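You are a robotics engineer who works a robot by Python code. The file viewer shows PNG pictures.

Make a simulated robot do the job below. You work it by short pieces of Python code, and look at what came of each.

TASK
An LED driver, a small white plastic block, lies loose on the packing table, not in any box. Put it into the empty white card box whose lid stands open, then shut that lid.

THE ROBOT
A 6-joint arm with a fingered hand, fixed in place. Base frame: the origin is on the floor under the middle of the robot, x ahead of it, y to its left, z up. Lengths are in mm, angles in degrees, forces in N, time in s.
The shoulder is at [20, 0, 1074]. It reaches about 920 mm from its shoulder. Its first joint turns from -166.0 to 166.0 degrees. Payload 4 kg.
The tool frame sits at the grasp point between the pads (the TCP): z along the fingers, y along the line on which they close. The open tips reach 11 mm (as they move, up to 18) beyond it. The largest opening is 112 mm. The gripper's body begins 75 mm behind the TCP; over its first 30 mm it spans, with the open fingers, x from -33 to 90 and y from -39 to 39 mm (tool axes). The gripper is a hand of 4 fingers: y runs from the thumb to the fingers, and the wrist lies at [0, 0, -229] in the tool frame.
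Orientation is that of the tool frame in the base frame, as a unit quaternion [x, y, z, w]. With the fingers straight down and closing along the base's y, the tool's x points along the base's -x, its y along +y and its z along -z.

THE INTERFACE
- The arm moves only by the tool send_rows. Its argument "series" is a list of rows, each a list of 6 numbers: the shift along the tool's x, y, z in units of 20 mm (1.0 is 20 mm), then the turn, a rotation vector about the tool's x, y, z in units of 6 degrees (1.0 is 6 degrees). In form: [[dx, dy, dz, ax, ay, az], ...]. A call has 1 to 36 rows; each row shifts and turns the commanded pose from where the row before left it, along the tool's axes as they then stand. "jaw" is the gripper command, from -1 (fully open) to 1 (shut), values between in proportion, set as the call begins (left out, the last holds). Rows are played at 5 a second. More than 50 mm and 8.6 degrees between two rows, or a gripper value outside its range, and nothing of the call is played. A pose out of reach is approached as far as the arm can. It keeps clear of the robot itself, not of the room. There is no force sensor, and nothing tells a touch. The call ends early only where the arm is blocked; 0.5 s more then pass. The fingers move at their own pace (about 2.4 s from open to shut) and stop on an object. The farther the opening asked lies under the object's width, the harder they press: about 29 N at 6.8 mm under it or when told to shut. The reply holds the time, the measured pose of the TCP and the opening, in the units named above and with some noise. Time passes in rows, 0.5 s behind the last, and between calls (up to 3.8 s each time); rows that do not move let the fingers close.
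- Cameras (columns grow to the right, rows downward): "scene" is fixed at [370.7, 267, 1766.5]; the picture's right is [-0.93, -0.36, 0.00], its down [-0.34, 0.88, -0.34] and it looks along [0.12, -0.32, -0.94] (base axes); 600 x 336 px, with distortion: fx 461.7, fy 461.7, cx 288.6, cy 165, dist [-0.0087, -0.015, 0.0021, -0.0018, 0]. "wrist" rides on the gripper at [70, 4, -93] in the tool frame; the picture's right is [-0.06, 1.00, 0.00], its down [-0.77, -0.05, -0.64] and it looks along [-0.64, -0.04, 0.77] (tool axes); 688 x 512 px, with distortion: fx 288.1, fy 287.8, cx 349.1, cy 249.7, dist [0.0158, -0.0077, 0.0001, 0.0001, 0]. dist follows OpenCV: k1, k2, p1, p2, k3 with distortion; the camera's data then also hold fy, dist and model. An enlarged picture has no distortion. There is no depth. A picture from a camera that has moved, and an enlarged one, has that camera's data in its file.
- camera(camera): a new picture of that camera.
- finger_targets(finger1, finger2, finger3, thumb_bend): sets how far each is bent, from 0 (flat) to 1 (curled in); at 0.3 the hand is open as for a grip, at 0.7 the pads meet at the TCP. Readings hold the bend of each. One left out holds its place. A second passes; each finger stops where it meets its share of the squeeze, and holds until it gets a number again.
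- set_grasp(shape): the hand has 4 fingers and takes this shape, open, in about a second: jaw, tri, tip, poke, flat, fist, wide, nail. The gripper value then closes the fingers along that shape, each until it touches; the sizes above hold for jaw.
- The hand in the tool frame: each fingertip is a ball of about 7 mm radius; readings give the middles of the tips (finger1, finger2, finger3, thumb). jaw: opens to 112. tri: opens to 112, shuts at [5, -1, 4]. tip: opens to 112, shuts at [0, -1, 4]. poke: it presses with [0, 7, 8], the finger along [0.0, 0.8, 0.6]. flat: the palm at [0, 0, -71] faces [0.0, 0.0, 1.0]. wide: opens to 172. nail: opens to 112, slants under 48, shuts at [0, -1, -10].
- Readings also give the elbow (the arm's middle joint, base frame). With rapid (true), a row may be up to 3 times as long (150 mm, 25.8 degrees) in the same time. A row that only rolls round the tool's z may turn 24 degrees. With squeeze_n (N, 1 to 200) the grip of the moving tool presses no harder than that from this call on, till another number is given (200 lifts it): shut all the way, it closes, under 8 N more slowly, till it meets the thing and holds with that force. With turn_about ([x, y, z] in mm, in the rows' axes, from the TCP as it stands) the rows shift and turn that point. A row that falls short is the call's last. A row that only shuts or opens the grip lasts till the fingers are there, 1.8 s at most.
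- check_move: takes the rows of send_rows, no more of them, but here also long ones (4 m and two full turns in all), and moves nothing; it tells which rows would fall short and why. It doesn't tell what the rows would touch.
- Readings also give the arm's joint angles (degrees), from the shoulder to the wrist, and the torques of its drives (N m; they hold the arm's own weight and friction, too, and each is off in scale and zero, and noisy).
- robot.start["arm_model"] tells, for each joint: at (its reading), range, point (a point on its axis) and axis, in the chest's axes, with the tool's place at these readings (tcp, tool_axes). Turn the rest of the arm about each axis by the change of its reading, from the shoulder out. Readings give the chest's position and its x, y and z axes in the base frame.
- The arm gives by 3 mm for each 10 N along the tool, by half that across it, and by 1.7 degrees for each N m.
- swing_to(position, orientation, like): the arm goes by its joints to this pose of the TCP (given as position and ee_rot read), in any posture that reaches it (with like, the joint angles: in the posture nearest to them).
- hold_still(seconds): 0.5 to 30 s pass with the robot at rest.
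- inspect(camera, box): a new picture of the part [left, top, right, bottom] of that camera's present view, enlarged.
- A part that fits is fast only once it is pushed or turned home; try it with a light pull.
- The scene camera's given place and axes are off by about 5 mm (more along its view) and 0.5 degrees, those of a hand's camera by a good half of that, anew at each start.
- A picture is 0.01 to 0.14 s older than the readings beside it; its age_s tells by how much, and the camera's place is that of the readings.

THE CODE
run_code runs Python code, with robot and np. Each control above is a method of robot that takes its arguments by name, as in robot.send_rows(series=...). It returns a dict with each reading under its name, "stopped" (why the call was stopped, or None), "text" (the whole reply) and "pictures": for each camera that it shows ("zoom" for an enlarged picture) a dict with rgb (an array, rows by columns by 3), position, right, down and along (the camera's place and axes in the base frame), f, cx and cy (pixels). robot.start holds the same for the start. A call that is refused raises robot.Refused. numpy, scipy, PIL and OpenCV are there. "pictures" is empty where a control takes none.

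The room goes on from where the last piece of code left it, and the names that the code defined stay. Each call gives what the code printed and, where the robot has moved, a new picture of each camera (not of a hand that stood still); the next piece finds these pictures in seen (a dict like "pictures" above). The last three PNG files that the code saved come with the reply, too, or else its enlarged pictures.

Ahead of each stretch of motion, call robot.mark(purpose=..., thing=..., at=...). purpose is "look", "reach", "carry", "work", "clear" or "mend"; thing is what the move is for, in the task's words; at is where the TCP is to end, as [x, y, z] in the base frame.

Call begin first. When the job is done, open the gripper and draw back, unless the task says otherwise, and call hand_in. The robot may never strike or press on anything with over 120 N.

Request:
begin()

```text
The code runs in /workdir/runs/start0.
clock: 0.0
position: [357.7, 232.5, 1080.7]
ee_rot: [0.0, 1.0, 0.0, 0.0]
finger_gap: 112.1
shape: jaw
bend: [0.3, 0.3, 0.3, 0.3]
fingertips: [[19.4, 61.1, 4.8], [-0.1, 61.5, 5.7], [-18.6, 62.1, 5.0], [-0.4, -63.6, 3.2]]
joint angles: [-34.5, 14.8, 0.0, 107.7, 0.0, 57.5, -55.5]
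joint torques: [0.22, -13.13, 0.78, -5.46, -0.02, -0.07, -0.08]
elbow: [132.4, 77.9, 1440.2]
chest position: [0.3, -0.3, 1074.3]
chest axes: [[1.0, 0.0, 0.0], [0.0, 1.0, 0.0], [0.0, 0.0, 1.0]]
at 0 s; pictures: scene, wrist
```

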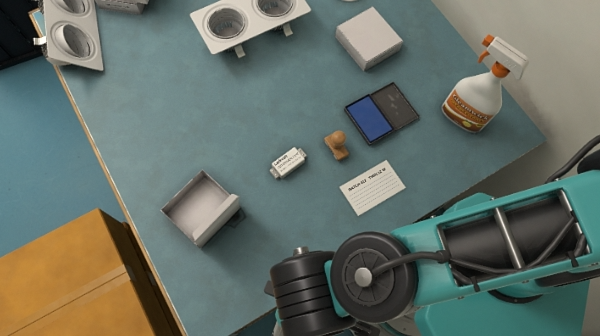

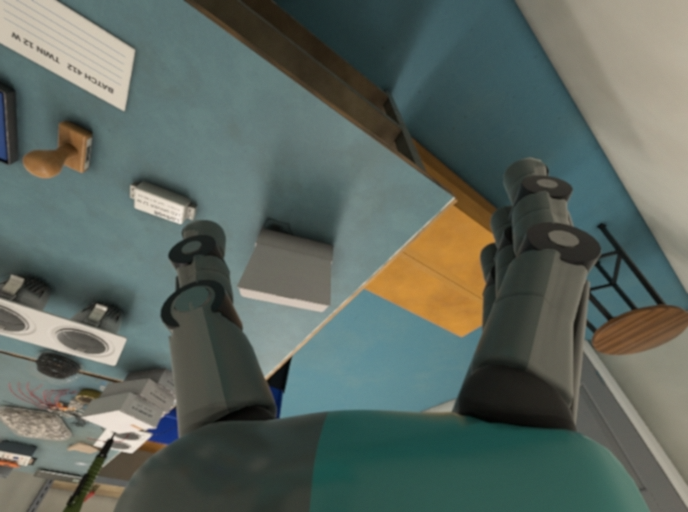

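```python
import numpy as np, json
from PIL import Image
print({k:(v if k not in('pictures','text') else None) for k,v in robot.start.items()})
for c,p in robot.start['pictures'].items():
    print(c,{k:v for k,v in p.items() if k!='rgb'})
def zoom(cam,box,name):
    r=robot.inspect(camera=cam,box=box)
    p=r['pictures']['zoom']
    Image.fromarray(p['rgb']).save(name)
    print(name,p['rgb'].shape,{k:v for k,v in p.items() if k!='rgb'})
    return p
zb=zoom('scene',[150,155,260,265],'zb.png')
zd=zoom('scene',[255,130,325,200],'zd.png')
zw=zoom('wrist',[220,200,360,330],'zw.png')
```

```text
{'stopped': None, 'text': None, 'clock': 0.0, 'position': [357.7, 232.5, 1080.7], 'ee_rot': [0.0, 1.0, 0.0, 0.0], 'finger_gap': 112.1, 'shape': 'jaw', 'bend': [0.3, 0.3, 0.3, 0.3], 'fingertips': [[19.4, 61.1, 4.8], [-0.1, 61.5, 5.7], [-18.6, 62.1, 5.0], [-0.4, -63.6, 3.2]], 'joint angles': [-34.5, 14.8, 0.0, 107.7, 0.0, 57.5, -55.5], 'joint torques': [0.22, -13.13, 0.78, -5.46, -0.02, -0.07, -0.08], 'elbow': [132.4, 77.9, 1440.2], 'chest position': [0.3, -0.3, 1074.3], 'chest axes': [[1.0, 0.0, 0.0], [0.0, 1.0, 0.0], [0.0, 0.0, 1.0]], 'pictures': None, 'arm_model': {'at': [-34.47, 14.8, 0.0, 107.69, -0.01, 57.51, -55.52], 'range': [[-164.0, 164.0], [-84.0, 118.0], [0.0, 0.0], [2.0, 147.0], [-84.0, 84.0], [-115.0, 115.0], [-172.0, 172.0]], 'point': [[20.0, 0.0, -164.7], [20.0, 0.0, 0.0], [44.5, 16.8, 112.7], [131.5, 76.6, 366.1], [303.7, 194.8, 277.2], [357.7, 231.8, 235.5], [357.7, 231.8, 165.5]], 'axis': [[0.0, 0.0, -1.0], [-0.566, 0.8244, 0.0], [0.0, 0.0, 0.0], [-0.566, 0.8244, 0.0], [-0.4428, -0.304, -0.8435], [-0.5661, 0.8244, 0.0001], [0.0, 0.0001, -1.0]], 'slides': [False, False, False, False, False, False, False], 'tcp': [357.7, 231.9, 6.8], 'tool_axes': [[-1.0, 0.0001, 0.0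], [0.0001, 1.0, 0.0001], [0.0, 0.0001, -1.0]]}}
scene {'position': array([ 370.7,  267. , 1766.5]), 'right': array([-0.9337, -0.3582,  0.    ]), 'down': array([-0.3369,  0.8782, -0.3396]), 'along': array([ 0.1216, -0.317 , -0.9406]), 'f': 461.7, 'cx': 288.6, 'cy': 165.0, 'fy': 461.7, 'dist': array([-0.0087, -0.015 ,  0.0021, -0.0018,  0.    ]), 'model': 'radial', 'age_s': 0.126}
wrist {'position': array([ 287.6,  236.4, 1174. ]), 'right': array([ 0.0639,  0.998 , -0.    ]), 'down': array([ 0.765 , -0.0489,  0.6421]), 'along': array([ 0.6408, -0.041 , -0.7666]), 'f': 288.1, 'cx': 349.1, 'cy': 249.7, 'fy': 287.8, 'dist': array([ 0.0158, -0.0077,  0.0001,  0.0001,  0.    ]), 'model': 'radial', 'age_s': 0.044}
zb.png (332, 600, 3) {'position': array([ 370.7,  267. , 1766.5]), 'right': array([-0.9337, -0.3582,  0.    ]), 'down': array([-0.3369,  0.8782, -0.3396]), 'along': array([ 0.1216, -0.317 , -0.9406]), 'f': 1392.8, 'cx': 551.9, 'cy': 30.4, 'age_s': 0.126}
zd.png (332, 600, 3) {'position': array([ 370.7,  267. , 1766.5]), 'right': array([-0.9337, -0.3582,  0.    ]), 'down': array([-0.3369,  0.8782, -0.3396]), 'along': array([ 0.1216, -0.317 , -0.9406]), 'f': 2187.0, 'cx': 293.0, 'cy': 165.9, 'age_s': 0.126}
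zw.png (510, 688, 3) {'position': array([ 287.6,  236.4, 1174. ]), 'right': array([ 0.0639,  0.998 , -0.    ]), 'down': array([ 0.765 , -0.0489,  0.6421]), 'along': array([ 0.6408, -0.041 , -0.7666]), 'f': 1129.9, 'cx': 575.1, 'cy': 194.8, 'age_s': 0.044}
at 0 s; pictures: zb.png, zd.png, zw.png
```

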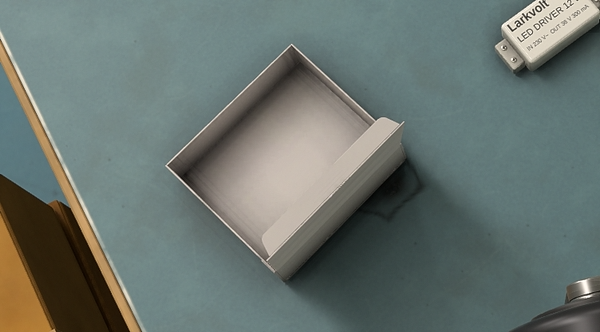

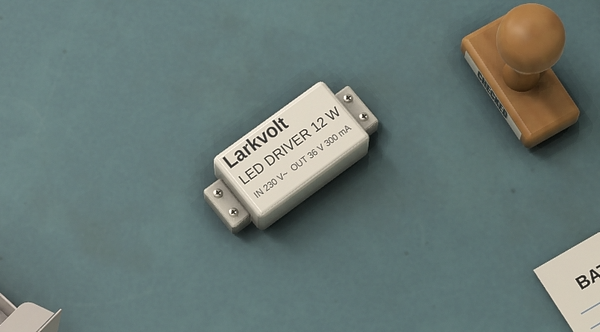

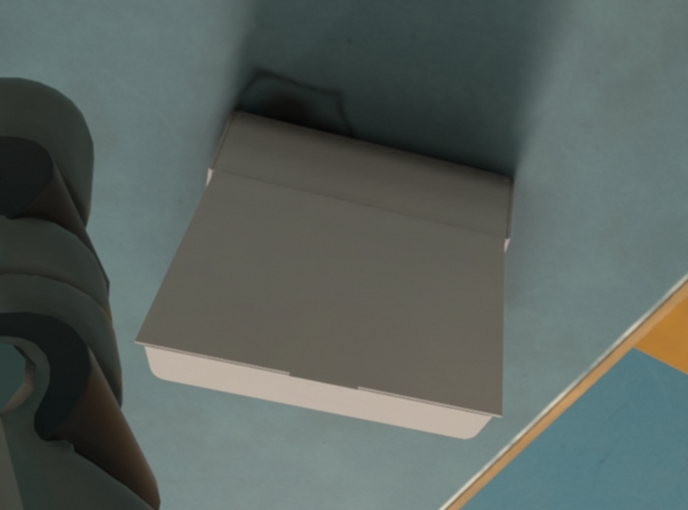

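```python
zb=zoom('scene',[150,165,250,255],'zb.png')
zw2=zoom('wrist',[115,170,215,235],'zw2.png')
def up(p,name,box,s):
    im=Image.fromarray(p['rgb']).crop(box); im=im.resize((im.width*s,im.height*s),Image.LANCZOS); im.save(name)
za=zoom('scene',[165,190,265,246],'za.png')
```

```text
zb.png (332, 600, 3) {'position': array([ 370.7,  267. , 1766.5]), 'right': array([-0.9337, -0.3582,  0.    ]), 'down': array([-0.3369,  0.8782, -0.3396]), 'along': array([ 0.1216, -0.317 , -0.9406]), 'f': 1702.7, 'cx': 626.3, 'cy': 0.2, 'age_s': 0.126}
zw2.png (510, 688, 3) {'position': array([ 287.6,  236.4, 1174. ]), 'right': array([ 0.0639,  0.998 , -0.    ]), 'down': array([ 0.765 , -0.0489,  0.6421]), 'along': array([ 0.6408, -0.041 , -0.7666]), 'f': 2003.9, 'cx': 1617.2, 'cy': 582.0, 'age_s': 0.044}
za.png (332, 600, 3) {'position': array([ 370.7,  267. , 1766.5]), 'right': array([-0.9337, -0.3582,  0.    ]), 'down': array([-0.3369,  0.8782, -0.3396]), 'along': array([ 0.1216, -0.317 , -0.9406]), 'f': 2737.1, 'cx': 735.9, 'cy': -147.9, 'age_s': 0.126}
at 0 s; pictures: zb.png, zw2.png, za.png
```

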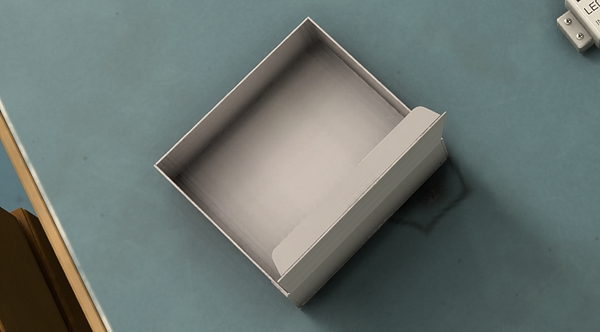

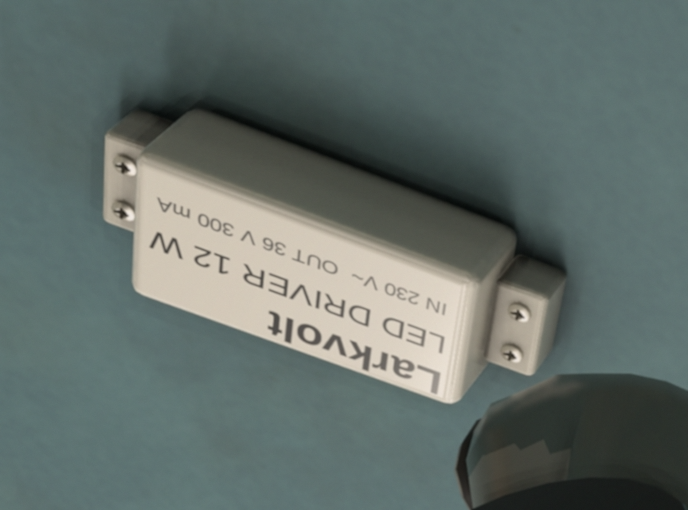

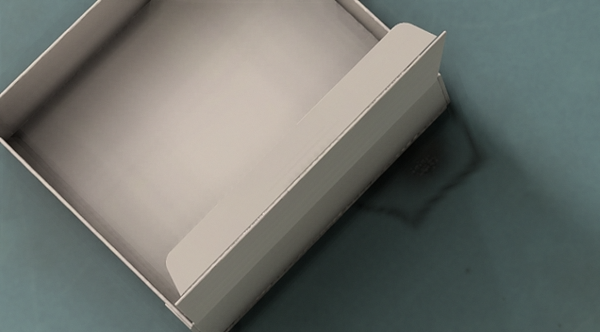

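```python
def ray(p,u,v):
    x=(u-p['cx'])/p['f']; y=(v-p['cy'])/p.get('fy',p['f'])
    if 'dist' in p:
        import cv2
        K=np.array([[p['f'],0,p['cx']],[0,p['fy'],p['cy']],[0,0,1]])
        x,y=cv2.undistortPoints(np.array([[[u,v]]],float),K,np.array(p['dist']))[0,0]
    d=np.array(p['along'])+x*np.array(p['right'])+y*np.array(p['down'])
    return np.array(p['position'],float),d/np.linalg.norm(d)
def tri(*rs):
    A=np.zeros((3,3));b=np.zeros(3)
    for o,d in rs:
        M=np.eye(3)-np.outer(d,d);A+=M;b+=M@o
    x=np.linalg.solve(A,b)
    return x.round(1),[round(float(np.linalg.norm(np.cross(x-o,d))),1) for o,d in rs]
def onz(p,u,v,z):
    o,d=ray(p,u,v); return (o+d*(z-o[2])/d[2]).round(1)
def proj(p,X):
    d=np.array(X,float)-p['position']; x=d@p['right']/(d@p['along']); y=d@p['down']/(d@p['along'])
    if 'dist' in p:
        k1,k2,p1,p2,k3=p['dist'];r2=x*x+y*y;s=1+k1*r2+k2*r2*r2
        x,y=x*s+2*p1*x*y+p2*(r2+2*x*x),y*s+p1*(r2+2*y*y)+2*p2*x*y
    return np.array([p['cx']+p['f']*x,p['cy']+p.get('fy',p['f'])*y])
print('screws')
for a,b in [((219,192),(512,354)),((233.5,211.5),(519,312)),((348.5,98),(123,211)),((363.5,116.5),(125,166))]:
    print(tri(ray(zd,*a),ray(zw2,*b)))
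print('lid corners')
print(tri(ray(za,445,32),ray(zw,135,342)))
print(tri(ray(za,176,305),ray(zw,502,416)))
print('hinge')
print(tri(ray(za,440,74),ray(zw,210,169)))
print(tri(ray(za,192,327),ray(zw,509,239)))
print('bottom')
print(tri(ray(za,450,103),ray(zw,235,111)))
print(tri(ray(zb,299,307),ray(zw,513,178)))
```

```text
screws
(array([527.1, -37.4, 784.2]), [2.1, 2.1])
(array([517. , -31.5, 783. ]), [1.7, 1.7])
(array([ 485.7, -105.6,  784.4]), [0.8, 0.8])
(array([475.5, -99.6, 783.9]), [0.6, 0.6])
lid corners
(array([544.8,  76.7, 927.7]), [2.6, 2.6])
(array([586.4, 188.6, 930.6]), [4.1, 4.1])
hinge
(array([563.9,  66.5, 814.5]), [3.3, 3.3])
(array([606.6, 183.2, 819.4]), [4.7, 4.7])
bottom
(array([564.3,  66.9, 773.5]), [3.5, 3.5])
(array([608.5, 182.9, 776. ]), [4.7, 4.7])
at 0 s; pictures: none, as the robot has not moved
```

```python
print('driver top corners')
for a,b in [((215,160),(455,403)),((254,219),(477,282)),((325,83),(133,291)),((368,140),(138,156))]:
    print(tri(ray(zd,*a),ray(zw2,*b)))
print('bottom',tri(ray(zd,263,229),ray(zw2,516,231)),tri(ray(zd,368,153),ray(zw2,196,108)))
for z in (812,816,820):
    P=[onz(zb,308,17,z),onz(zb,154,165,z),onz(za,192,327,z),onz(za,440,74,z)]
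    print(z,P,[np.linalg.norm(P[i]-P[(i+1)%4]).round(1) for i in range(4)])
print('flap',tri(ray(za,403,23),ray(zw,155,377)),tri(ray(za,166,260),ray(zw,470,439)))
s=robot.start['pictures']['scene']
for n,uv in dict(stamp=(337,147),pad=(370,120),card=(372,187),corner=(546,143),edge1=(187,335),edge2=(55,65),edge3=(230,335),edge4=(420,222)).items(): print(n,onz(s,*uv,772))
zs=zoom('scene',[240,90,440,230],'zs.png')
```

```text
driver top corners
(array([533. , -48.6, 794.6]), [1.9, 1.9])
(array([504.4, -30. , 792.2]), [0.1, 0.1])
(array([ 497.9, -103.4,  797.3]), [1.5, 1.5])
(array([467.8, -84.8, 796.1]), [0.2, 0.2])
bottom (array([502.7, -31.7, 770.9]), [2.1, 2.1]) (array([468.4, -86.8, 772.2]), [0.9, 0.9])
812 [array([666.8,  22.9, 812. ]), array([711.9, 136.9, 812. ]), array([608.2, 177.8, 812. ]), array([563.2,  62.8, 812. ])] [np.float64(122.6), np.float64(111.5), np.float64(123.5), np.float64(111.0)]
816 [array([665.6,  24. , 816. ]), array([710.5, 137.5, 816. ]), array([607.2, 178.1, 816. ]), array([562.4,  63.7, 816. ])] [np.float64(122.1), np.float64(111.0), np.float64(122.9), np.float64(110.6)]
820 [array([664.3,  25. , 820. ]), array([709., 138., 820.]), array([606.2, 178.5, 820. ]), array([561.6,  64.5, 820. ])] [np.float64(121.5), np.float64(110.5), np.float64(122.4), np.float64(110.0)]
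flap (array([557.7,  79.9, 931.3]), [2.9, 2.9]) (array([594.5, 177.1, 933.1]), [3.9, 3.9])
stamp [ 410.2 -150.   772. ]
pad [ 359.3 -243.8  772. ]
card [304.9 -86.4 772. ]
corner [ -45.3 -336.7  772. ]
edge1 [560. 346. 772.]
edge2 [1137.7 -108.   772. ]
edge3 [478.9 314.9 772. ]
edge4 [182.2 -47.5 772. ]
zs.png (332, 600, 3) {'position': array([ 370.7,  267. , 1766.5]), 'right': array([-0.9337, -0.3582,  0.    ]), 'down': array([-0.3369,  0.8782, -0.3396]), 'along': array([ 0.1216, -0.317 , -0.9406]), 'f': 1091.6, 'cx': 177.7, 'cy': 178.2, 'age_s': 0.126}
at 0 s; pictures: zs.png
```

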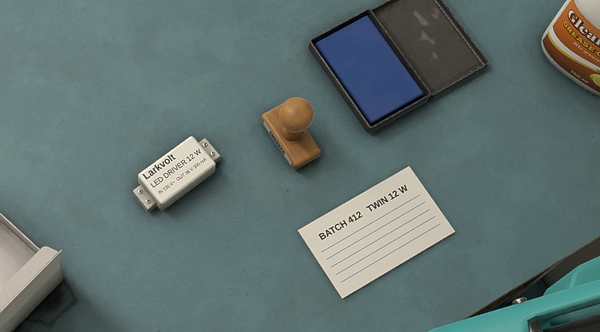

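```python
from scipy.spatial.transform import Rotation as Rot, Slerp
R0=Rot.from_quat([0,1,0,0])
def Ryaw(a): return Rot.from_euler('z',a,degrees=True)*R0
cmd={'p':np.array([357.7,232.1,1080.8]),'R':R0}
def rows_for(poses):
    p,R=cmd['p'].copy(),cmd['R'];rows=[]
    for q,Q in poses:
        d=R.inv().apply(np.array(q)-p)/20; a=(R.inv()*Q).as_rotvec(degrees=True)/6
        rows.append([float(x) for x in np.r_[d,a]]); p,R=np.array(q,float),Q
    return rows
def show(r):
    R=Rot.from_quat(r['ee_rot'])
    print('t',r['clock'],'stop',r['stopped'],'pos',r['position'],'cmd',cmd['p'].round(1),'roterr',(cmd['R'].inv()*R).as_rotvec(degrees=True).round(1),'gap',r['finger_gap'])
    print(' tips',r['fingertips'],'bend',r['bend']);print(' q',r['joint angles'],'tau',r['joint torques'])
def play(poses,**kw):
    rows=rows_for(poses)
    r=robot.send_rows(series=rows,**kw)
    cmd['p'],cmd['R']=np.array(poses[-1][0],float),poses[-1][1]
    show(r); return r
def ease(n):
    t=np.arange(1,n+1)/n
    return 0.5*(1-np.cos(np.pi*t))*0.7+0.3*t
def line(q,Q,n):
    sl=Slerp([0,1],Rot.concatenate([cmd['R'],Q])); p=cmd['p']
    return [(p+(np.array(q)-p)*s,sl(min(s,1.0))) for s in ease(n)]
def curve(pts,Q,n,r0=0.0,r1=1.0):
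    # Bezier through control points, from the commanded pose
    from math import comb
    P=np.array([cmd['p']]+[np.array(x,float) for x in pts]);m=len(P)-1
    t=np.linspace(0,1,400);B=sum(comb(m,i)*((1-t)**(m-i)*t**i)[:,None]*P[i] for i in range(m+1))
    L=np.r_[0,np.cumsum(np.linalg.norm(np.diff(B,axis=0),axis=1))];L/=L[-1]
    sl=Slerp([0,1],Rot.concatenate([cmd['R'],Q]))
    return [(np.array([np.interp(s,L,B[:,k]) for k in range(3)]),sl(float(np.clip((s-r0)/(r1-r0),0,1)))) for s in ease(n)]
tgt=[501,-68,860]
ps=curve([[470,-30,1010],tgt],Ryaw(58.7),15)
print(robot.check_move(series=rows_for(ps))['text'])
robot.mark(purpose='reach',thing='LED driver',at=[501,-68,786])
r=play(ps,jaw=-0.2)
```

```text
every row is in reach
fingertips at the last pose, as now bent (base frame): [[438.0, -52.0, 855.0], [448.0, -36.0, 855.0], [458.0, -20.0, 855.0], [555.0, -102.0, 857.0]]
t 3.4 stop None pos [500.4, -67.8, 860.6] cmd [501. -68. 860.] roterr [-0.3 -0.  -0.1] gap 65.1
 tips [[18.6, 40.3, 4.5], [0.3, 39.8, 3.6], [-18.4, 39.8, 3.7], [-0.1, -41.8, 2.9]] bend [0.46, 0.46, 0.46, 0.47]
 q [8.2, 44.1, 0.0, 104.6, -0.1, 31.5, -157.1] tau [-0.17, -20.54, 0.56, -3.58, 0.14, -0.1, -0.09]
at 3 s; pictures: scene, wrist
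```

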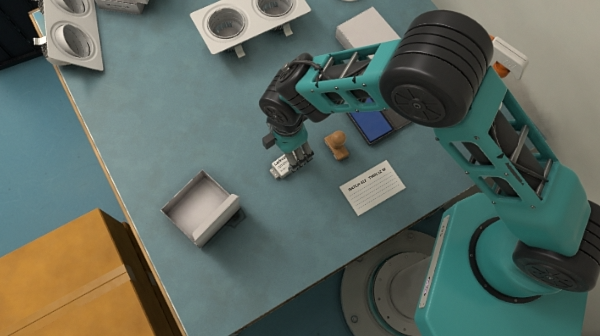

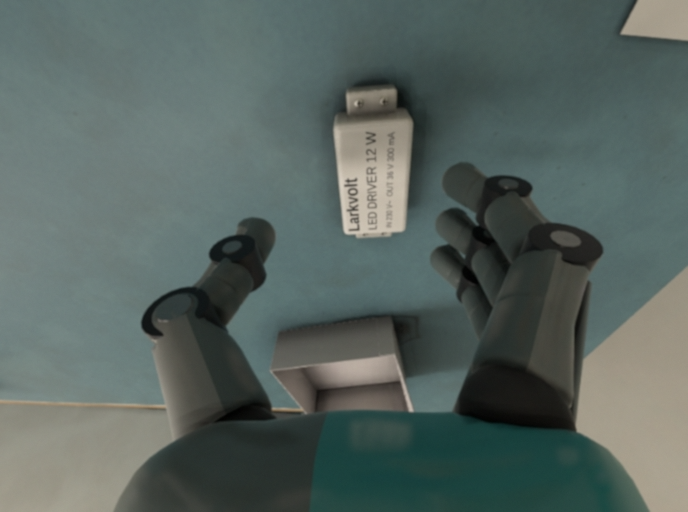

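```python
w1=seen['wrist']
zd1=zoom('wrist',[300,75,450,250],'zd1.png')
zb1=zoom('wrist',[260,300,430,425],'zb1.png')
```

```text
zd1.png (510, 688, 3) {'position': array([ 460.4, -126.7,  952.8]), 'right': array([-0.8222,  0.5692,  0.0034]), 'down': array([0.4383, 0.6292, 0.6419]), 'along': array([ 0.3632,  0.5293, -0.7668]), 'f': 841.8, 'cx': 268.4, 'cy': 508.6, 'age_s': 0.043}
zb1.png (510, 688, 3) {'position': array([ 460.4, -126.7,  952.8]), 'right': array([-0.8222,  0.5692,  0.0034]), 'down': array([0.4383, 0.6292, 0.6419]), 'along': array([ 0.3632,  0.5293, -0.7668]), 'f': 1168.0, 'cx': 360.5, 'cy': -201.2, 'age_s': 0.043}
at 3 s; pictures: zd1.png, zb1.png
```

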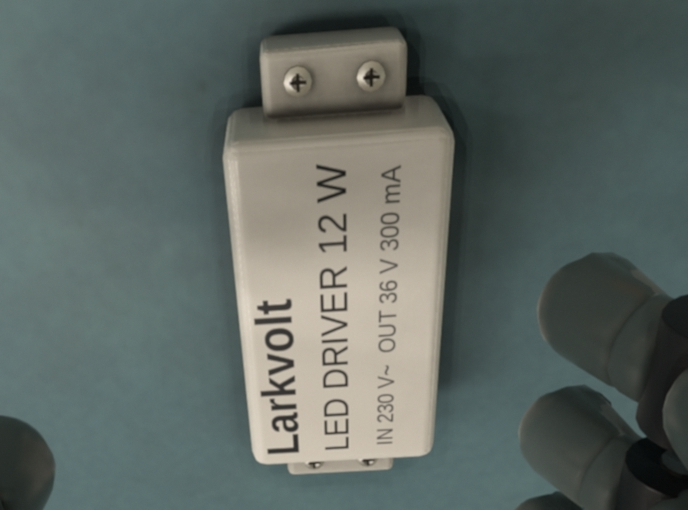

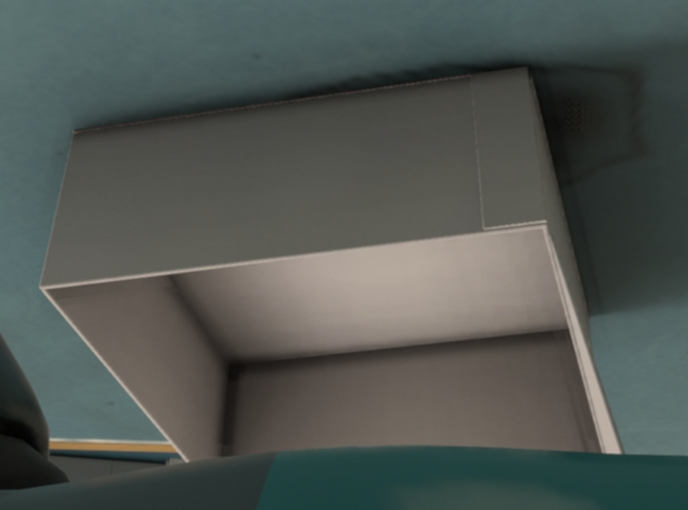

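```python
print('screws')
for a,b,c in [((219,192),(512,354),(316,462)),((233.5,211.5),(519,312),(369,459)),((348.5,98),(123,211),(298,81)),((363.5,116.5),(125,166),(371.5,76))]:
    print(tri(ray(zw2,*b),ray(zd1,*c)),tri(ray(zd,*a),ray(zd1,*c)))
for z in (793,796):
    P=np.array([onz(zd1,*uv,z) for uv in [(225,148),(453,138),(432,456),(254,463)]]);print(P,P.mean(0))
    e=(P[2]+P[3]-P[0]-P[1])/2;print(np.degrees(np.arctan2(e[1],e[0])),np.linalg.norm(e),np.linalg.norm(P[0]-P[1]),np.linalg.norm(P[2]-P[3]))
print('box')
print('hinge R',tri(ray(zb1,546,226),ray(zw,210,169)),tri(ray(zb1,546,226),ray(za,440,74)))
print('bot R',tri(ray(zb1,528,68),ray(zw,235,111)),tri(ray(zb1,528,68),ray(za,450,103)))
print('front R',tri(ray(zb1,41,288),ray(zb,308,17)))
print('bot L',tri(ray(zb1,591,315),ray(zw,513,178)))
print(onz(zb1,41,288,816),onz(zb1,546,226,816),onz(zb1,75,130,771),onz(zb1,528,68,771),onz(zb1,591,315,771))
```

```text
screws
(array([517.8, -25.1, 798.9]), [1.2, 1.2]) (array([518.1, -31. , 806.6]), [4.2, 4.2])
(array([507.3, -19. , 799. ]), [1.1, 1.1]) (array([508.3, -24.8, 806.5]), [4.2, 4.2])
(array([477.7, -93.5, 797.9]), [1.6, 1.6]) (array([478.6, -96.5, 809.7]), [3.6, 3.6])
(array([467.2, -87.2, 798.3]), [1.7, 1.7]) (array([468.8, -90.4, 810.3]), [3.5, 3.5])
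[[493.8 -91.4 793. ]
 [458.9 -69.2 793. ]
 [495.3  -7.7 793. ]
 [530.9 -29.9 793. ]] [494.725 -49.55  793.   ]
59.13910831165046 71.64364940453552 41.36242255961324 41.95473751556548
[[493.2 -92.  796. ]
 [458.9 -70.3 796. ]
 [494.6  -9.9 796. ]
 [529.5 -31.7 796. ]] [494.05  -50.975 796.   ]
59.18306576641525 70.27177598438789 40.58792924010784 41.14911906711975
box
hinge R (array([554.5,  75.6, 826.8]), [0.8, 0.8]) (array([555.1,  68.3, 831.1]), [4.3, 4.3])
bot R (array([554.3,  76.2, 787.5]), [1.2, 1.2]) (array([554.8,  68.9, 793. ]), [4.6, 4.6])
front R (array([657.5,  30.5, 829.3]), [4.7, 4.7])
bot L (array([597.1, 189.2, 788. ]), [1.4, 1.4])
[672.  48. 816.] [561.5  92.  816. ] [674.1  49.8 771. ] [562.2  95.5 771. ] [609.1 219.9 771. ]
at 3 s; pictures: none, as the robot has not moved
```

```python
s0=robot.start['pictures']['scene'];w0=robot.start['pictures']['wrist']
def crop(p,box,s,name):
    im=Image.fromarray(p['rgb']).crop(box); im=im.resize((im.width*s,im.height*s),Image.BICUBIC); im.save(name)
crop(w0,(0,0,160,190),5,'c0.png')
crop(w1,(600,0,688,60),8,'c1.png')
zh=zoom('scene',[255,115,355,195],'zh.png')
```

```text
zh.png (332, 600, 3) {'position': array([ 370.7,  267. , 1766.5]), 'right': array([-0.9337, -0.3582,  0.    ]), 'down': array([-0.3369,  0.8782, -0.3396]), 'along': array([ 0.1216, -0.317 , -0.9406]), 'f': 1911.6, 'cx': 231.8, 'cy': 207.5, 'age_s': 0.125}
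at 3 s; pictures: c0.png, c1.png, zh.png
```

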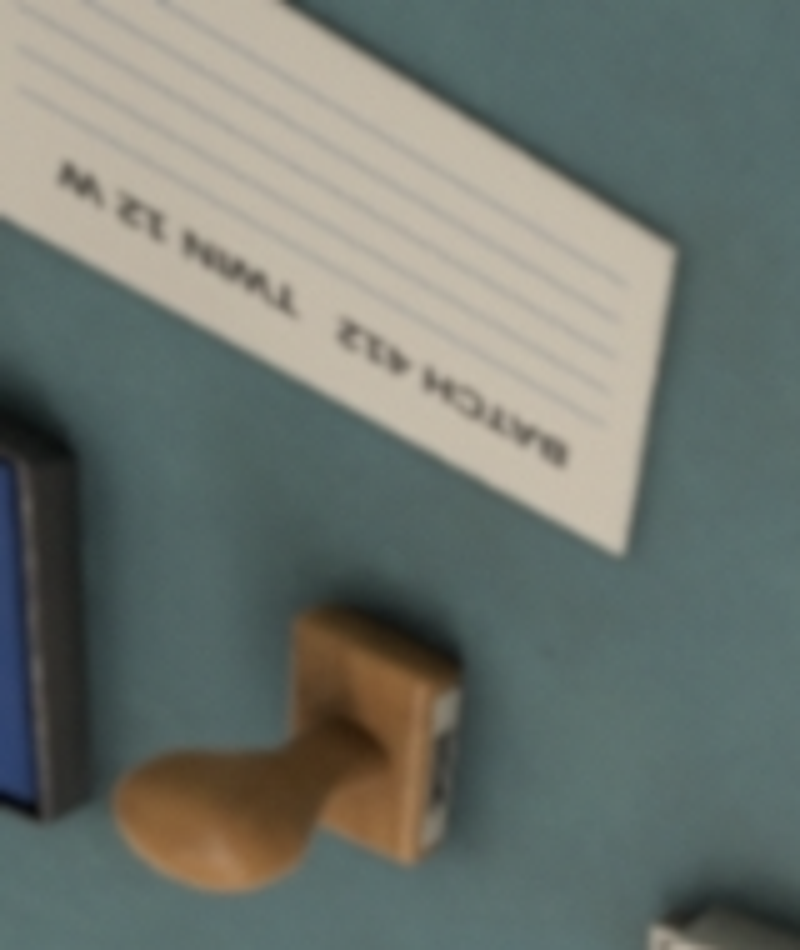

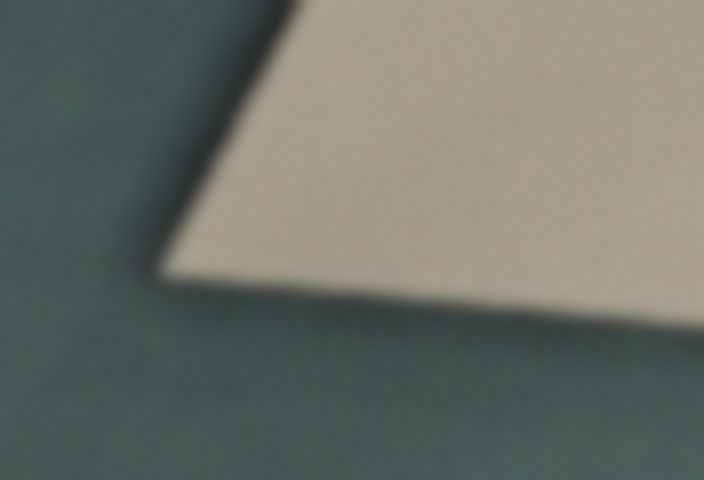

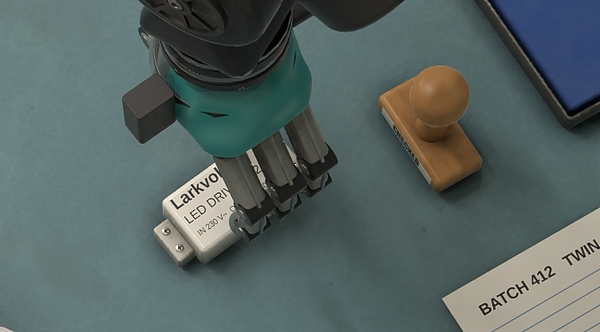

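```python
from scipy.optimize import least_squares
# obs: (point name, picture, u, v, view key)
obs=[]
def add(n,*L):
    for p,u,v in L: obs.append((n,p,u,v))
add('s1',(zd,219,192),(zw2,512,354))
add('s2',(zd,233.5,211.5),(zw2,519,312))
add('s3',(zd,348.5,98),(zw2,123,211),(zd1,298,81))
add('s4',(zd,363.5,116.5),(zw2,125,166),(zd1,371.5,76))
add('s1',(zd1,316,462));add('s2',(zd1,369,459))
add('lidR',(za,445,32),(zw,135,342));add('lidL',(za,176,305),(zw,502,416))
add('hR',(za,440,74),(zw,210,169),(zb1,546,226));add('hL',(za,192,327),(zw,509,239))
add('bR',(za,450,103),(zw,235,111),(zb1,528,68));add('bL',(zb,299,307),(zw,513,178),(zb1,591,315))
add('fR',(zb,308,17),(zb1,41,288))
add('c1',(zs,298,229),(w0,627/5-.5,556/5-.5),(w1,600+158/8-.5,274/8-.5))
add('c2',(zs,342,298),(w0,679/5-.5,249/5-.5))
def vkey(p): return tuple(np.round(p['position'],0))+tuple(np.round(p['along'],2))
def isscene(p): return p['position'][2]>1700
def corr(p,x,extra=None):
    c=x[0:6] if isscene(p) else x[6:12]
    if extra is not None: c=c+extra
    M=np.array([p['right'],p['down'],p['along']]).T
    q=dict(p); q['position']=p['position']+M@c[:3]; M2=M@Rot.from_rotvec(c[3:],degrees=True).as_matrix()
    q['right'],q['down'],q['along']=M2.T
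    return q
def BA(obs,planes=(),verbose=True):
    names=sorted({o[0] for o in obs}); views=sorted({vkey(o[1]) for o in obs if not isscene(o[1])})
    X0=[tri(*[ray(p,u,v) for n,p,u,v in obs if n==m])[0] for m in names]
    nv=len(views)
    def f(x):
        X=dict(zip(names,x[12+6*nv:].reshape(-1,3)));E=x[12:12+6*nv].reshape(-1,6);res=[]
        for n,p,u,v in obs:
            q=corr(p,x,None if isscene(p) else E[views.index(vkey(p))])
            sig=0.5 if 'dist' in p else 1.5
            res+=list((proj(q,X[n])-[u,v])/sig)
        res+=list(x[:12]/np.array([4,4,8,.4,.4,.4,2.2,2.2,4,.25,.25,.25]))
        res+=list((E/np.array([.4,.4,.4,.12,.12,.12])).ravel())
        for pl in planes:
            z=np.array([X[n][2] for n in pl]);res+=list((z-z.mean())/0.6)
        return np.array(res)
    s=least_squares(f,np.r_[np.zeros(12+6*nv),np.ravel(X0)],loss='soft_l1')
    X=dict(zip(names,s.x[12+6*nv:].reshape(-1,3)))
    if verbose:
        print('cost',s.cost,'scene',s.x[:6].round(2),'wrist',s.x[6:12].round(2));print(s.x[12:12+6*nv].reshape(-1,6).round(2))
        sd=np.sqrt(np.diag(np.linalg.inv(s.jac.T@s.jac)))[12+6*nv:].reshape(-1,3)
        for i,n in enumerate(names): print(n,X[n].round(1),sd[i].round(1))
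        print(np.round(s.fun[:2*len(obs)],1))
    return s.x[:12],X
planes=[['s1','s2','s3','s4'],['bR','bL','c1','c2'],['hR','hL','fR'],['lidR','lidL']]
cx,X=BA(obs,planes)
```

```text
cost 5.1850920168940995 scene [ 0.85  0.67 -5.59 -0.3   0.12 -0.15] wrist [-1.14 -0.14  0.74 -0.16 -0.36 -0.02]
[[-0.01 -0.04  0.03  0.04 -0.01 -0.02]
 [-0.02  0.04 -0.02 -0.08 -0.04  0.01]]
bL [598.4 184.9 789.5] [1.6 1.3 3.1]
bR [555.   72.3 789.6] [1.5 1.5 3.1]
c1 [368.1 -49.7 789.8] [2.2 2.  3. ]
c2 [308.5  -3.  789.6] [2.2 2.1 3.1]
fR [657.   32.3 828.2] [1.5 1.6 3.1]
hL [599.2 184.9 828.4] [1.6 1.3 3.1]
hR [555.2  71.6 828.4] [1.5 1.4 3. ]
lidL [580.2 190.1 936.1] [1.6 1.2 3.2]
lidR [537.6  80.8 936.2] [1.5 1.5 3.2]
s1 [518.1 -28.2 801.7] [1.7 1.7 3. ]
s2 [507.9 -22.1 801.6] [1.7 1.7 3. ]
s3 [478.1 -95.3 801.5] [1.9 2.  3.1]
s4 [467.9 -89.1 801.5] [1.9 1.9 3.1]
[-0.5  0.6 -0.2 -0.3  0.2  0.3  0.1  0.3  0.  -0.5  0.   0.1  0.2  0.
  0.4 -0.4  0.  -0.   0.   0.1 -0.3  0.   0.1 -0.3  0.1 -0.1  0.1 -0.
  0.1 -0.1  0.1  0.1 -0.5 -0.1 -0.2  0.2  0.3 -0.2 -0.1 -0.  -0.  -0.2
 -0.4 -0.  -0.3 -0.2  0.1  0.   1.7  0.4  0.1 -0.2 -0.6  0.5  0.1 -0.1
  0.   0.1 -0.2  0.7  0.1 -0.  -0.1 -0.1  0.3 -0.   0.1  0.1]
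at 3 s; pictures: none, as the robot has not moved
```

```python
C=lambda p: corr(p,cx)
for a,b,c in [((215,160),(455,403),(254,463)),((254,219),(477,282),(432,456)),((325,83),(133,291),(225,148)),((368,140),(138,156),(453,138))]:
    print(tri(ray(C(zd),*a),ray(C(zw2),*b),ray(C(zd1),*c)))
Rm=Rot.from_quat(r['ee_rot'])
for t in r['fingertips']:
    P=np.array(r['position'])+Rm.apply(t);print(proj(w1,P).round(),proj(C(w1),P).round())
robot.mark(purpose='reach',thing='LED driver',at=[493,-58.7,807])
ps=curve([[493,-58.7,840],[493,-58.7,807]],Ryaw(59.2),6)
r=play(ps)
```

```text
(array([525.1, -40.6, 809.6]), [0.9, 0.3, 0.6])
(array([495.2, -20.8, 810. ]), [1.8, 1.1, 1.3])
(array([491.4, -95.3, 810.6]), [1.5, 0.8, 0.9])
(array([461.2, -75.9, 811. ]), [1.0, 0.7, 0.4])
[456. 186.] [462. 185.]
[448. 228.] [453. 227.]
[441. 261.] [446. 261.]
[250. 239.] [254. 239.]
t 5.0 stop None pos [492.5, -59.6, 805.6] cmd [493.  -58.7 807. ] roterr [-0.3 -0.  -0.1] gap 65.1
 tips [[18.6, 40.3, 4.5], [0.3, 39.8, 3.6], [-18.4, 39.8, 3.7], [-0.1, -41.8, 2.9]] bend [0.46, 0.46, 0.46, 0.47]
 q [7.2, 49.9, 0.0, 106.4, 0.0, 23.9, -156.6] tau [0.7, -20.46, 0.63, -3.49, 0.02, -0.08, -0.08]
at 5 s; pictures: scene, wrist
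```

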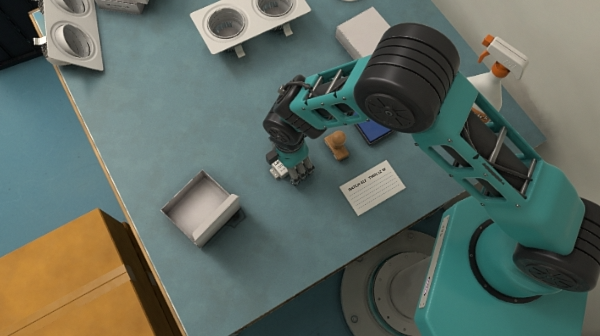

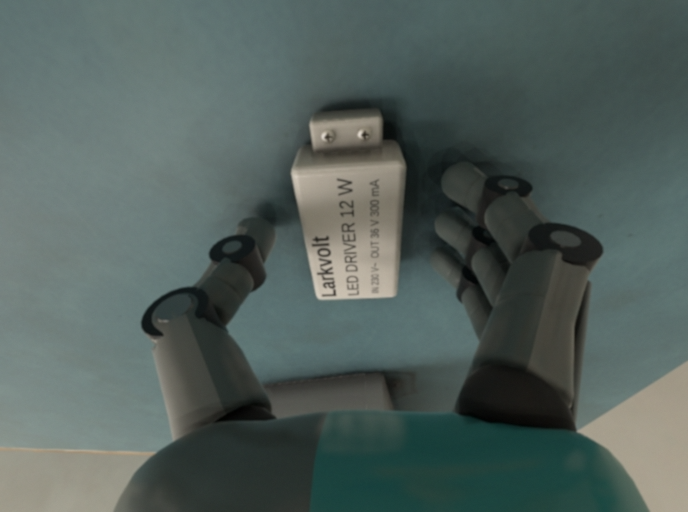

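```python
w2=seen['wrist']
zd2=zoom('wrist',[280,95,420,200],'zd2.png')
zb2=zoom('wrist',[260,355,420,425],'zb2.png')
```

```text
zd2.png (510, 688, 3) {'position': array([ 454.4, -118. ,  898.6]), 'right': array([-0.8258,  0.564 ,  0.0027]), 'down': array([0.434 , 0.6324, 0.6416]), 'along': array([ 0.3602,  0.5311, -0.767 ]), 'f': 1404.3, 'cx': 339.7, 'cy': 751.8, 'age_s': 0.053}
zb2.png (510, 688, 3) {'position': array([ 454.4, -118. ,  898.6]), 'right': array([-0.8258,  0.564 ,  0.0027]), 'down': array([0.434 , 0.6324, 0.6416]), 'along': array([ 0.3602,  0.5311, -0.767 ]), 'f': 1242.8, 'cx': 382.9, 'cy': -348.5, 'age_s': 0.053}
at 5 s; pictures: zd2.png, zb2.png
```

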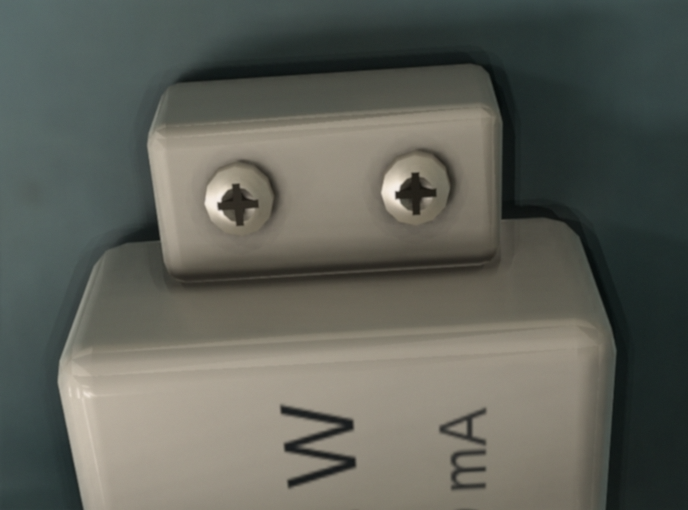

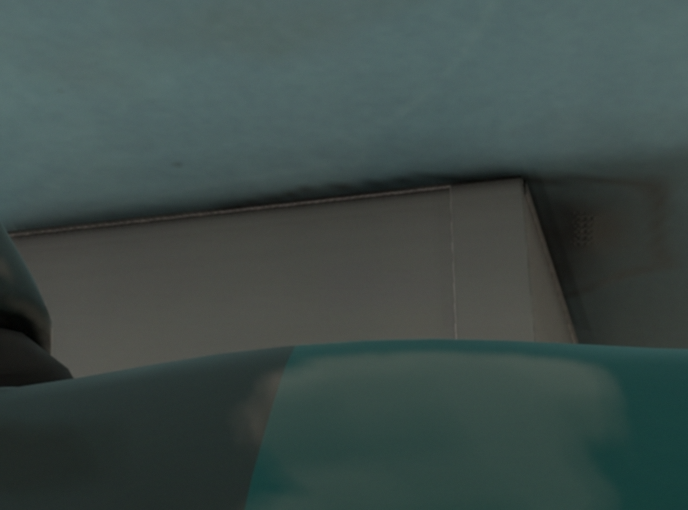

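```python
add('s3',(zd2,238,204));add('s4',(zd2,416,192));add('bR',(zb2,524,179))
cx,X=BA(obs,planes)
dc=np.mean([X[k] for k in('s1','s2','s3','s4')],0)
print('driver in tool',Rot.from_quat(r['ee_rot']).inv().apply(dc-r['position']))
```

```text
cost 8.533069403647598 scene [ 0.75  0.78 -6.74 -0.28  0.1  -0.15] wrist [-0.54 -0.25  0.53 -0.26 -0.4  -0.04]
[[ 0.   -0.05  0.05  0.04  0.01 -0.02]
 [ 0.49 -0.27 -0.29 -0.01  0.03  0.06]
 [-0.58  0.35  0.22 -0.08 -0.12 -0.04]]
bL [599.2 185.3 789.7] [1.6 1.3 3.1]
bR [555.6  72.5 789.7] [1.5 1.4 3.1]
c1 [368.8 -49.6 789.9] [2.1 1.9 3. ]
c2 [308.9  -2.8 789.8] [2.1 1.9 3.1]
fR [657.8  32.6 828.7] [1.5 1.5 3.1]
hL [599.8 185.3 828.8] [1.6 1.2 3.1]
hR [555.8  71.8 828.7] [1.5 1.4 3. ]
lidL [580.9 190.5 936.4] [1.6 1.2 3.2]
lidR [538.2  81.1 936.4] [1.5 1.4 3.2]
s1 [518.7 -28.1 802. ] [1.7 1.6 3.1]
s2 [508.5 -22.  801.9] [1.7 1.6 3. ]
s3 [478.8 -95.2 801.9] [1.8 1.8 3.1]
s4 [468.5 -89.  801.8] [1.8 1.8 3.1]
[-0.4  0.5 -0.2 -0.5  0.3  0.2  0.   0.2 -0.  -0.5  0.1  0.3 -0.2  0.6
  0.4 -0.4 -0.1 -0.1 -0.2  0.2 -0.3  0.2 -0.  -0.1  0.1 -0.1  0.2 -0.
  0.1 -0.   0.1  0.1 -0.5 -0.1 -0.2  0.1  0.3 -0.1 -0.1 -0.  -0.  -0.2
 -0.4  0.  -0.2 -0.4  0.2 -0.4  1.6  0.4  0.2 -0.2 -0.6  0.3 -0.  -0.2
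  0.1  0.  -0.3  0.7  0.3  0.2  0.  -0.2  0.3  0.1  0.   0.1  0.2 -0.3
  0.1 -0.  -0.2  0.4]
driver in tool [-1.46078343 -0.42785273  3.71705501]
at 5 s; pictures: none, as the robot has not moved
```

```python
def intool(p,r,u,v,x):
    o,d=ray(p,u,v);Ri=Rot.from_quat(r['ee_rot']).inv();o=Ri.apply(o-r['position']);d=Ri.apply(d)
    return (o+d*(x-o[0])/d[0]).round(1)
robot.mark(purpose='reach',thing='LED driver',at=[493,-58.7,807])
r=robot.send_rows(series=[[0]*6],jaw=1,squeeze_n=15);show(r)
```

```text
t 6.9 stop None pos [492.6, -59.7, 805.7] cmd [493.  -58.7 807. ] roterr [-0.3 -0.  -0.1] gap 34.5
 tips [[18.5, 22.3, 3.9], [-0.6, 21.9, 4.1], [-18.7, 21.9, 3.8], [-0.6, -25.7, 3.2]] bend [0.59, 0.59, 0.59, 0.57]
 q [7.2, 49.9, 0.0, 106.4, 0.0, 23.9, -156.5] tau [0.04, -20.07, 0.66, -3.6, 0.08, -0.09, -0.06]
at 7 s; pictures: scene, wrist
```

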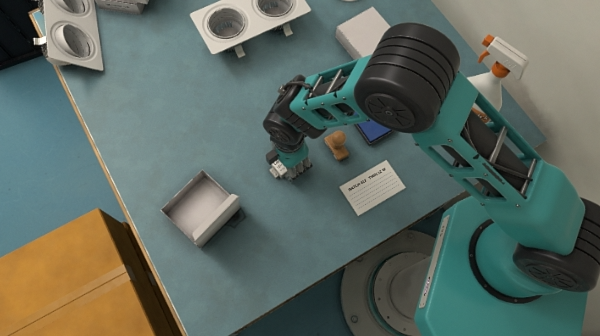

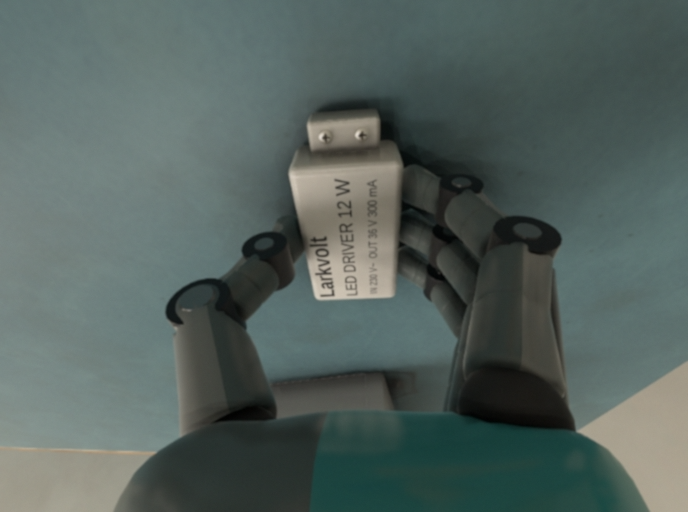

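```python
w3=seen['wrist']
for nm,p,L in [('held',w3,[(461,182,27),(527,230,28),(264,243,9),(198,296,10),(562,420,28),(272,410,10)]),('65',w2,[(507,185,27),(565,238,28),(231,247,9),(175,307,10)]),('112',w0,[(545,184,27),(563,238,28),(190,247,9),(190,299,10)])]:
    rr=robot.start if nm=='112' else r
    print(nm,[intool(C(p),rr,*a) for a in L])
# dark block on the hand, from the scene picture
for z in (940,950,960,970):
    o,d=ray(C(zh),150,105);P=o+d*(z-o[2])/d[2];print(z,Ryaw(58.7).inv().apply(P-np.array([500.4,-67.8,860.6])).round())
zh2=zoom('scene',[240,85,340,195],'zh2.png')
```

```text
held [array([ 27. ,  33.2, -12.7]), array([ 28. ,  40.2, -39. ]), array([  9. , -31.4, -14.7]), array([ 10. , -44.3, -38.8]), array([ 28. ,  26.9, -78.2]), array([ 10. , -16.4, -69.4])]
65 [array([ 27. ,  45.1, -16.3]), array([ 28. ,  46.5, -42.5]), array([  9. , -42.5, -16.1]), array([ 10. , -49. , -42.5])]
112 [array([ 27. ,  56.3, -16.7]), array([ 28. ,  47. , -42.5]), array([  9. , -57.4, -14.7]), array([ 10. , -45.9, -39.8])]
940 [-37. -10. -79.]
950 [-39.  -6. -89.]
960 [-41.  -3. -99.]
970 [ -44.    1. -109.]
zh2.png (332, 600, 3) {'position': array([ 370.7,  267. , 1766.5]), 'right': array([-0.9337, -0.3582,  0.    ]), 'down': array([-0.3369,  0.8782, -0.3396]), 'along': array([ 0.1216, -0.317 , -0.9406]), 'f': 1390.7, 'cx': 295.6, 'cy': 241.3, 'age_s': 0.101}
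at 7 s; pictures: zh2.png
```

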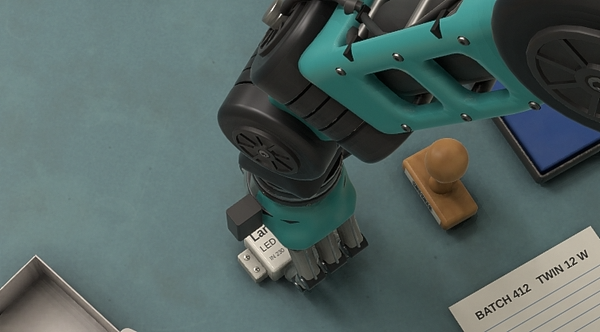

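```python
H0=(X['hL']+X['hR'])/2; ea=X['hL']-X['hR'];ea[2]=0;ea/=np.linalg.norm(ea);ef=np.array([ea[1],-ea[0],0]);yawb=np.degrees(np.arctan2(ea[1],ea[0]))
def B(f,a,z): q=H0+f*ef+a*ea; q[2]=z; return q
def toB(P): d=np.array(P)-H0; return np.array([d@ef,d@ea,P[2]]).round(1)
print(H0,yawb,[toB(X[k]) for k in('fR','lidL','lidR','hL','hR')],toB(onz(C(zb),154,165,828.8)),toB(cmd['p']))
f0,a0,_=toB(cmd['p'])
ps=curve([B(f0,a0,880),B(75,-200,880),B(62,-150,872),B(57,-80,868),B(57,0,866)],Ryaw(yawb),15,0.15,0.7)
for p,_ in ps: print(toB(p))
print(robot.check_move(series=rows_for(ps))['text'])
```

```text
[577.81685002 128.56653883 828.73825519] 68.78184467808036 [array([109.3, -60.5, 828.7]), array([-19.6,  58.9, 936.4]), array([-19.8, -58.6, 936.4]), array([  0. ,  60.9, 828.8]), array([  0. , -60.9, 828.7])] [109.8  60.6 828.8] [ -11.3 -205.3  807. ]
[ -10.9 -205.2  814.7]
[  -8.6 -205.   826.4]
[  -2.1 -204.   840.8]
[  10.1 -200.7  855.2]
[  27.2 -192.3  866.3]
[  43.7 -175.7  871.9]
[  53.9 -152.4  872.9]
[  58.  -126.7  871.8]
[  58.9 -101.1  870.3]
[ 58.5 -76.9 868.9]
[ 57.9 -54.7 867.9]
[ 57.4 -35.5 867.1]
[ 57.1 -19.6 866.5]
[ 57.   -7.7 866.2]
[ 57.  -0. 866.]
every row is in reach
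fingertips at the last pose, as now bent (base frame): [[603.0, 98.0, 862.0], [610.0, 116.0, 862.0], [617.0, 133.0, 862.0], [655.0, 98.0, 863.0]]
at 7 s; pictures: scene, wrist
```

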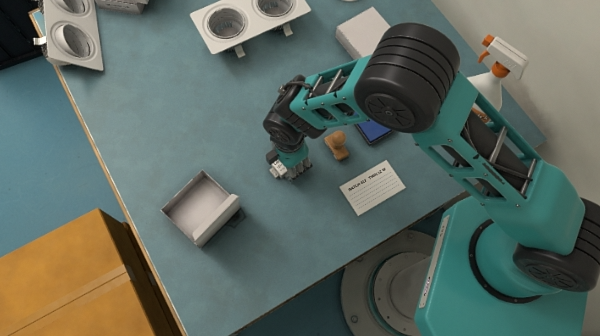

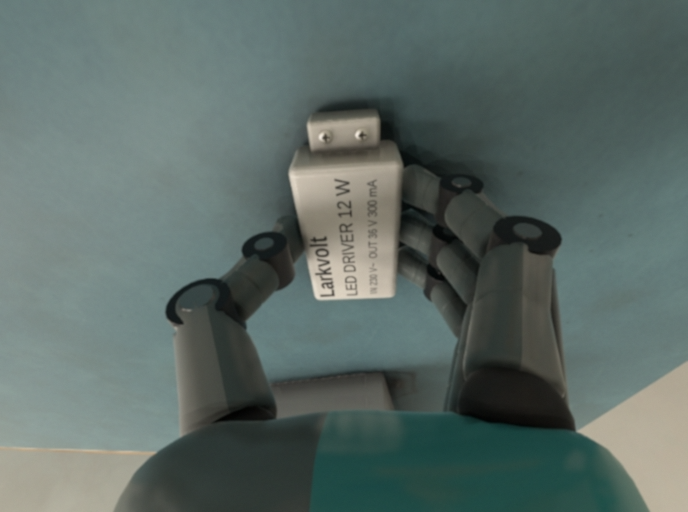

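```python
robot.mark(purpose='carry',thing='LED driver',at=[float(v) for v in B(55,0,808).round(1)])
ps=curve([B(f0,a0,880),B(75,-200,880),B(62,-150,872),B(56,-80,868),B(56,0,864)],Ryaw(yawb),15,0.15,0.7)
r=play(ps)
w4=seen['wrist'] if 'pictures' not in r or 'wrist' not in r['pictures'] else r['pictures']['wrist']
```

```text
t 10.4 stop None pos [631.1, 107.2, 863.9] cmd [630.  108.3 864. ] roterr [-0.  -0.2 -0. ] gap 33.6
 tips [[18.5, 22.3, 3.9], [-0.6, 21.9, 4.1], [-18.7, 21.9, 3.8], [0.4, -24.8, 2.5]] bend [0.59, 0.59, 0.59, 0.57]
 q [-10.0, 59.5, 0.0, 66.4, -0.2, 54.1, -148.7] tau [0.57, -25.16, 0.7, -5.52, -0.06, -0.15, -0.09]
at 10 s; pictures: scene, wrist
```

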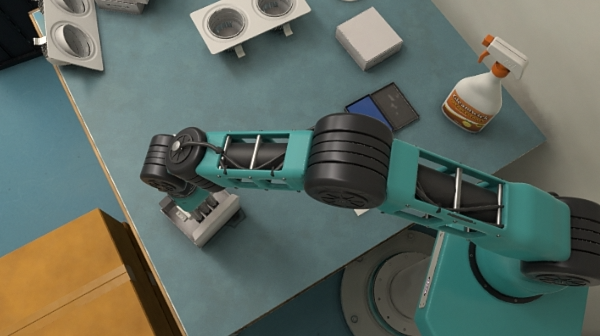

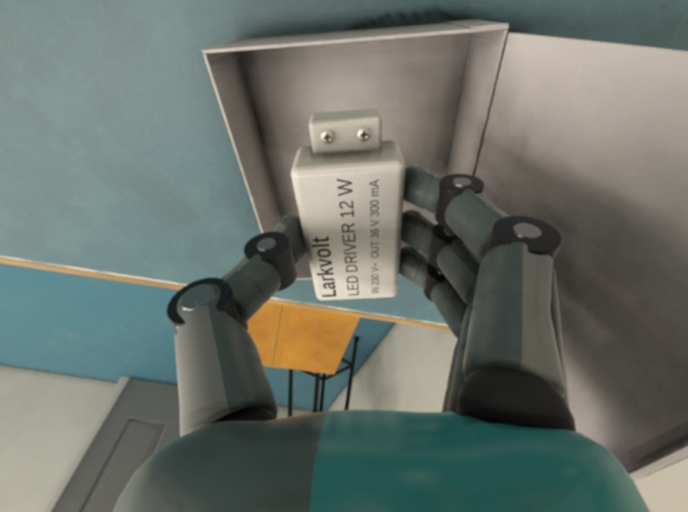

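```python
zr1=zoom('wrist',[180,10,300,100],'zr1.png')
zr2=zoom('wrist',[440,0,560,90],'zr2.png')
zr3=zoom('scene',[145,150,255,255],'zr3.png')
```

```text
zr1.png (510, 688, 3) {'position': array([601.6,  44.1, 956.1]), 'right': array([-9.074e-01,  4.202e-01,  2.000e-04]), 'down': array([0.3219, 0.6949, 0.6431]), 'along': array([ 0.2701,  0.5837, -0.7657]), 'f': 1642.8, 'cx': 962.1, 'cy': 1358.5, 'age_s': 0.052}
zr2.png (510, 688, 3) {'position': array([601.6,  44.1, 956.1]), 'right': array([-9.074e-01,  4.202e-01,  2.000e-04]), 'down': array([0.3219, 0.6949, 0.6431]), 'along': array([ 0.2701,  0.5837, -0.7657]), 'f': 1641.3, 'cx': -509.2, 'cy': 1413.4, 'age_s': 0.052}
zr3.png (332, 600, 3) {'position': array([ 370.7,  267. , 1766.5]), 'right': array([-0.9337, -0.3582,  0.    ]), 'down': array([-0.3369,  0.8782, -0.3396]), 'along': array([ 0.1216, -0.317 , -0.9406]), 'f': 1459.2, 'cx': 579.6, 'cy': 47.6, 'age_s': 0.067}
at 10 s; pictures: zr1.png, zr2.png, zr3.png
```

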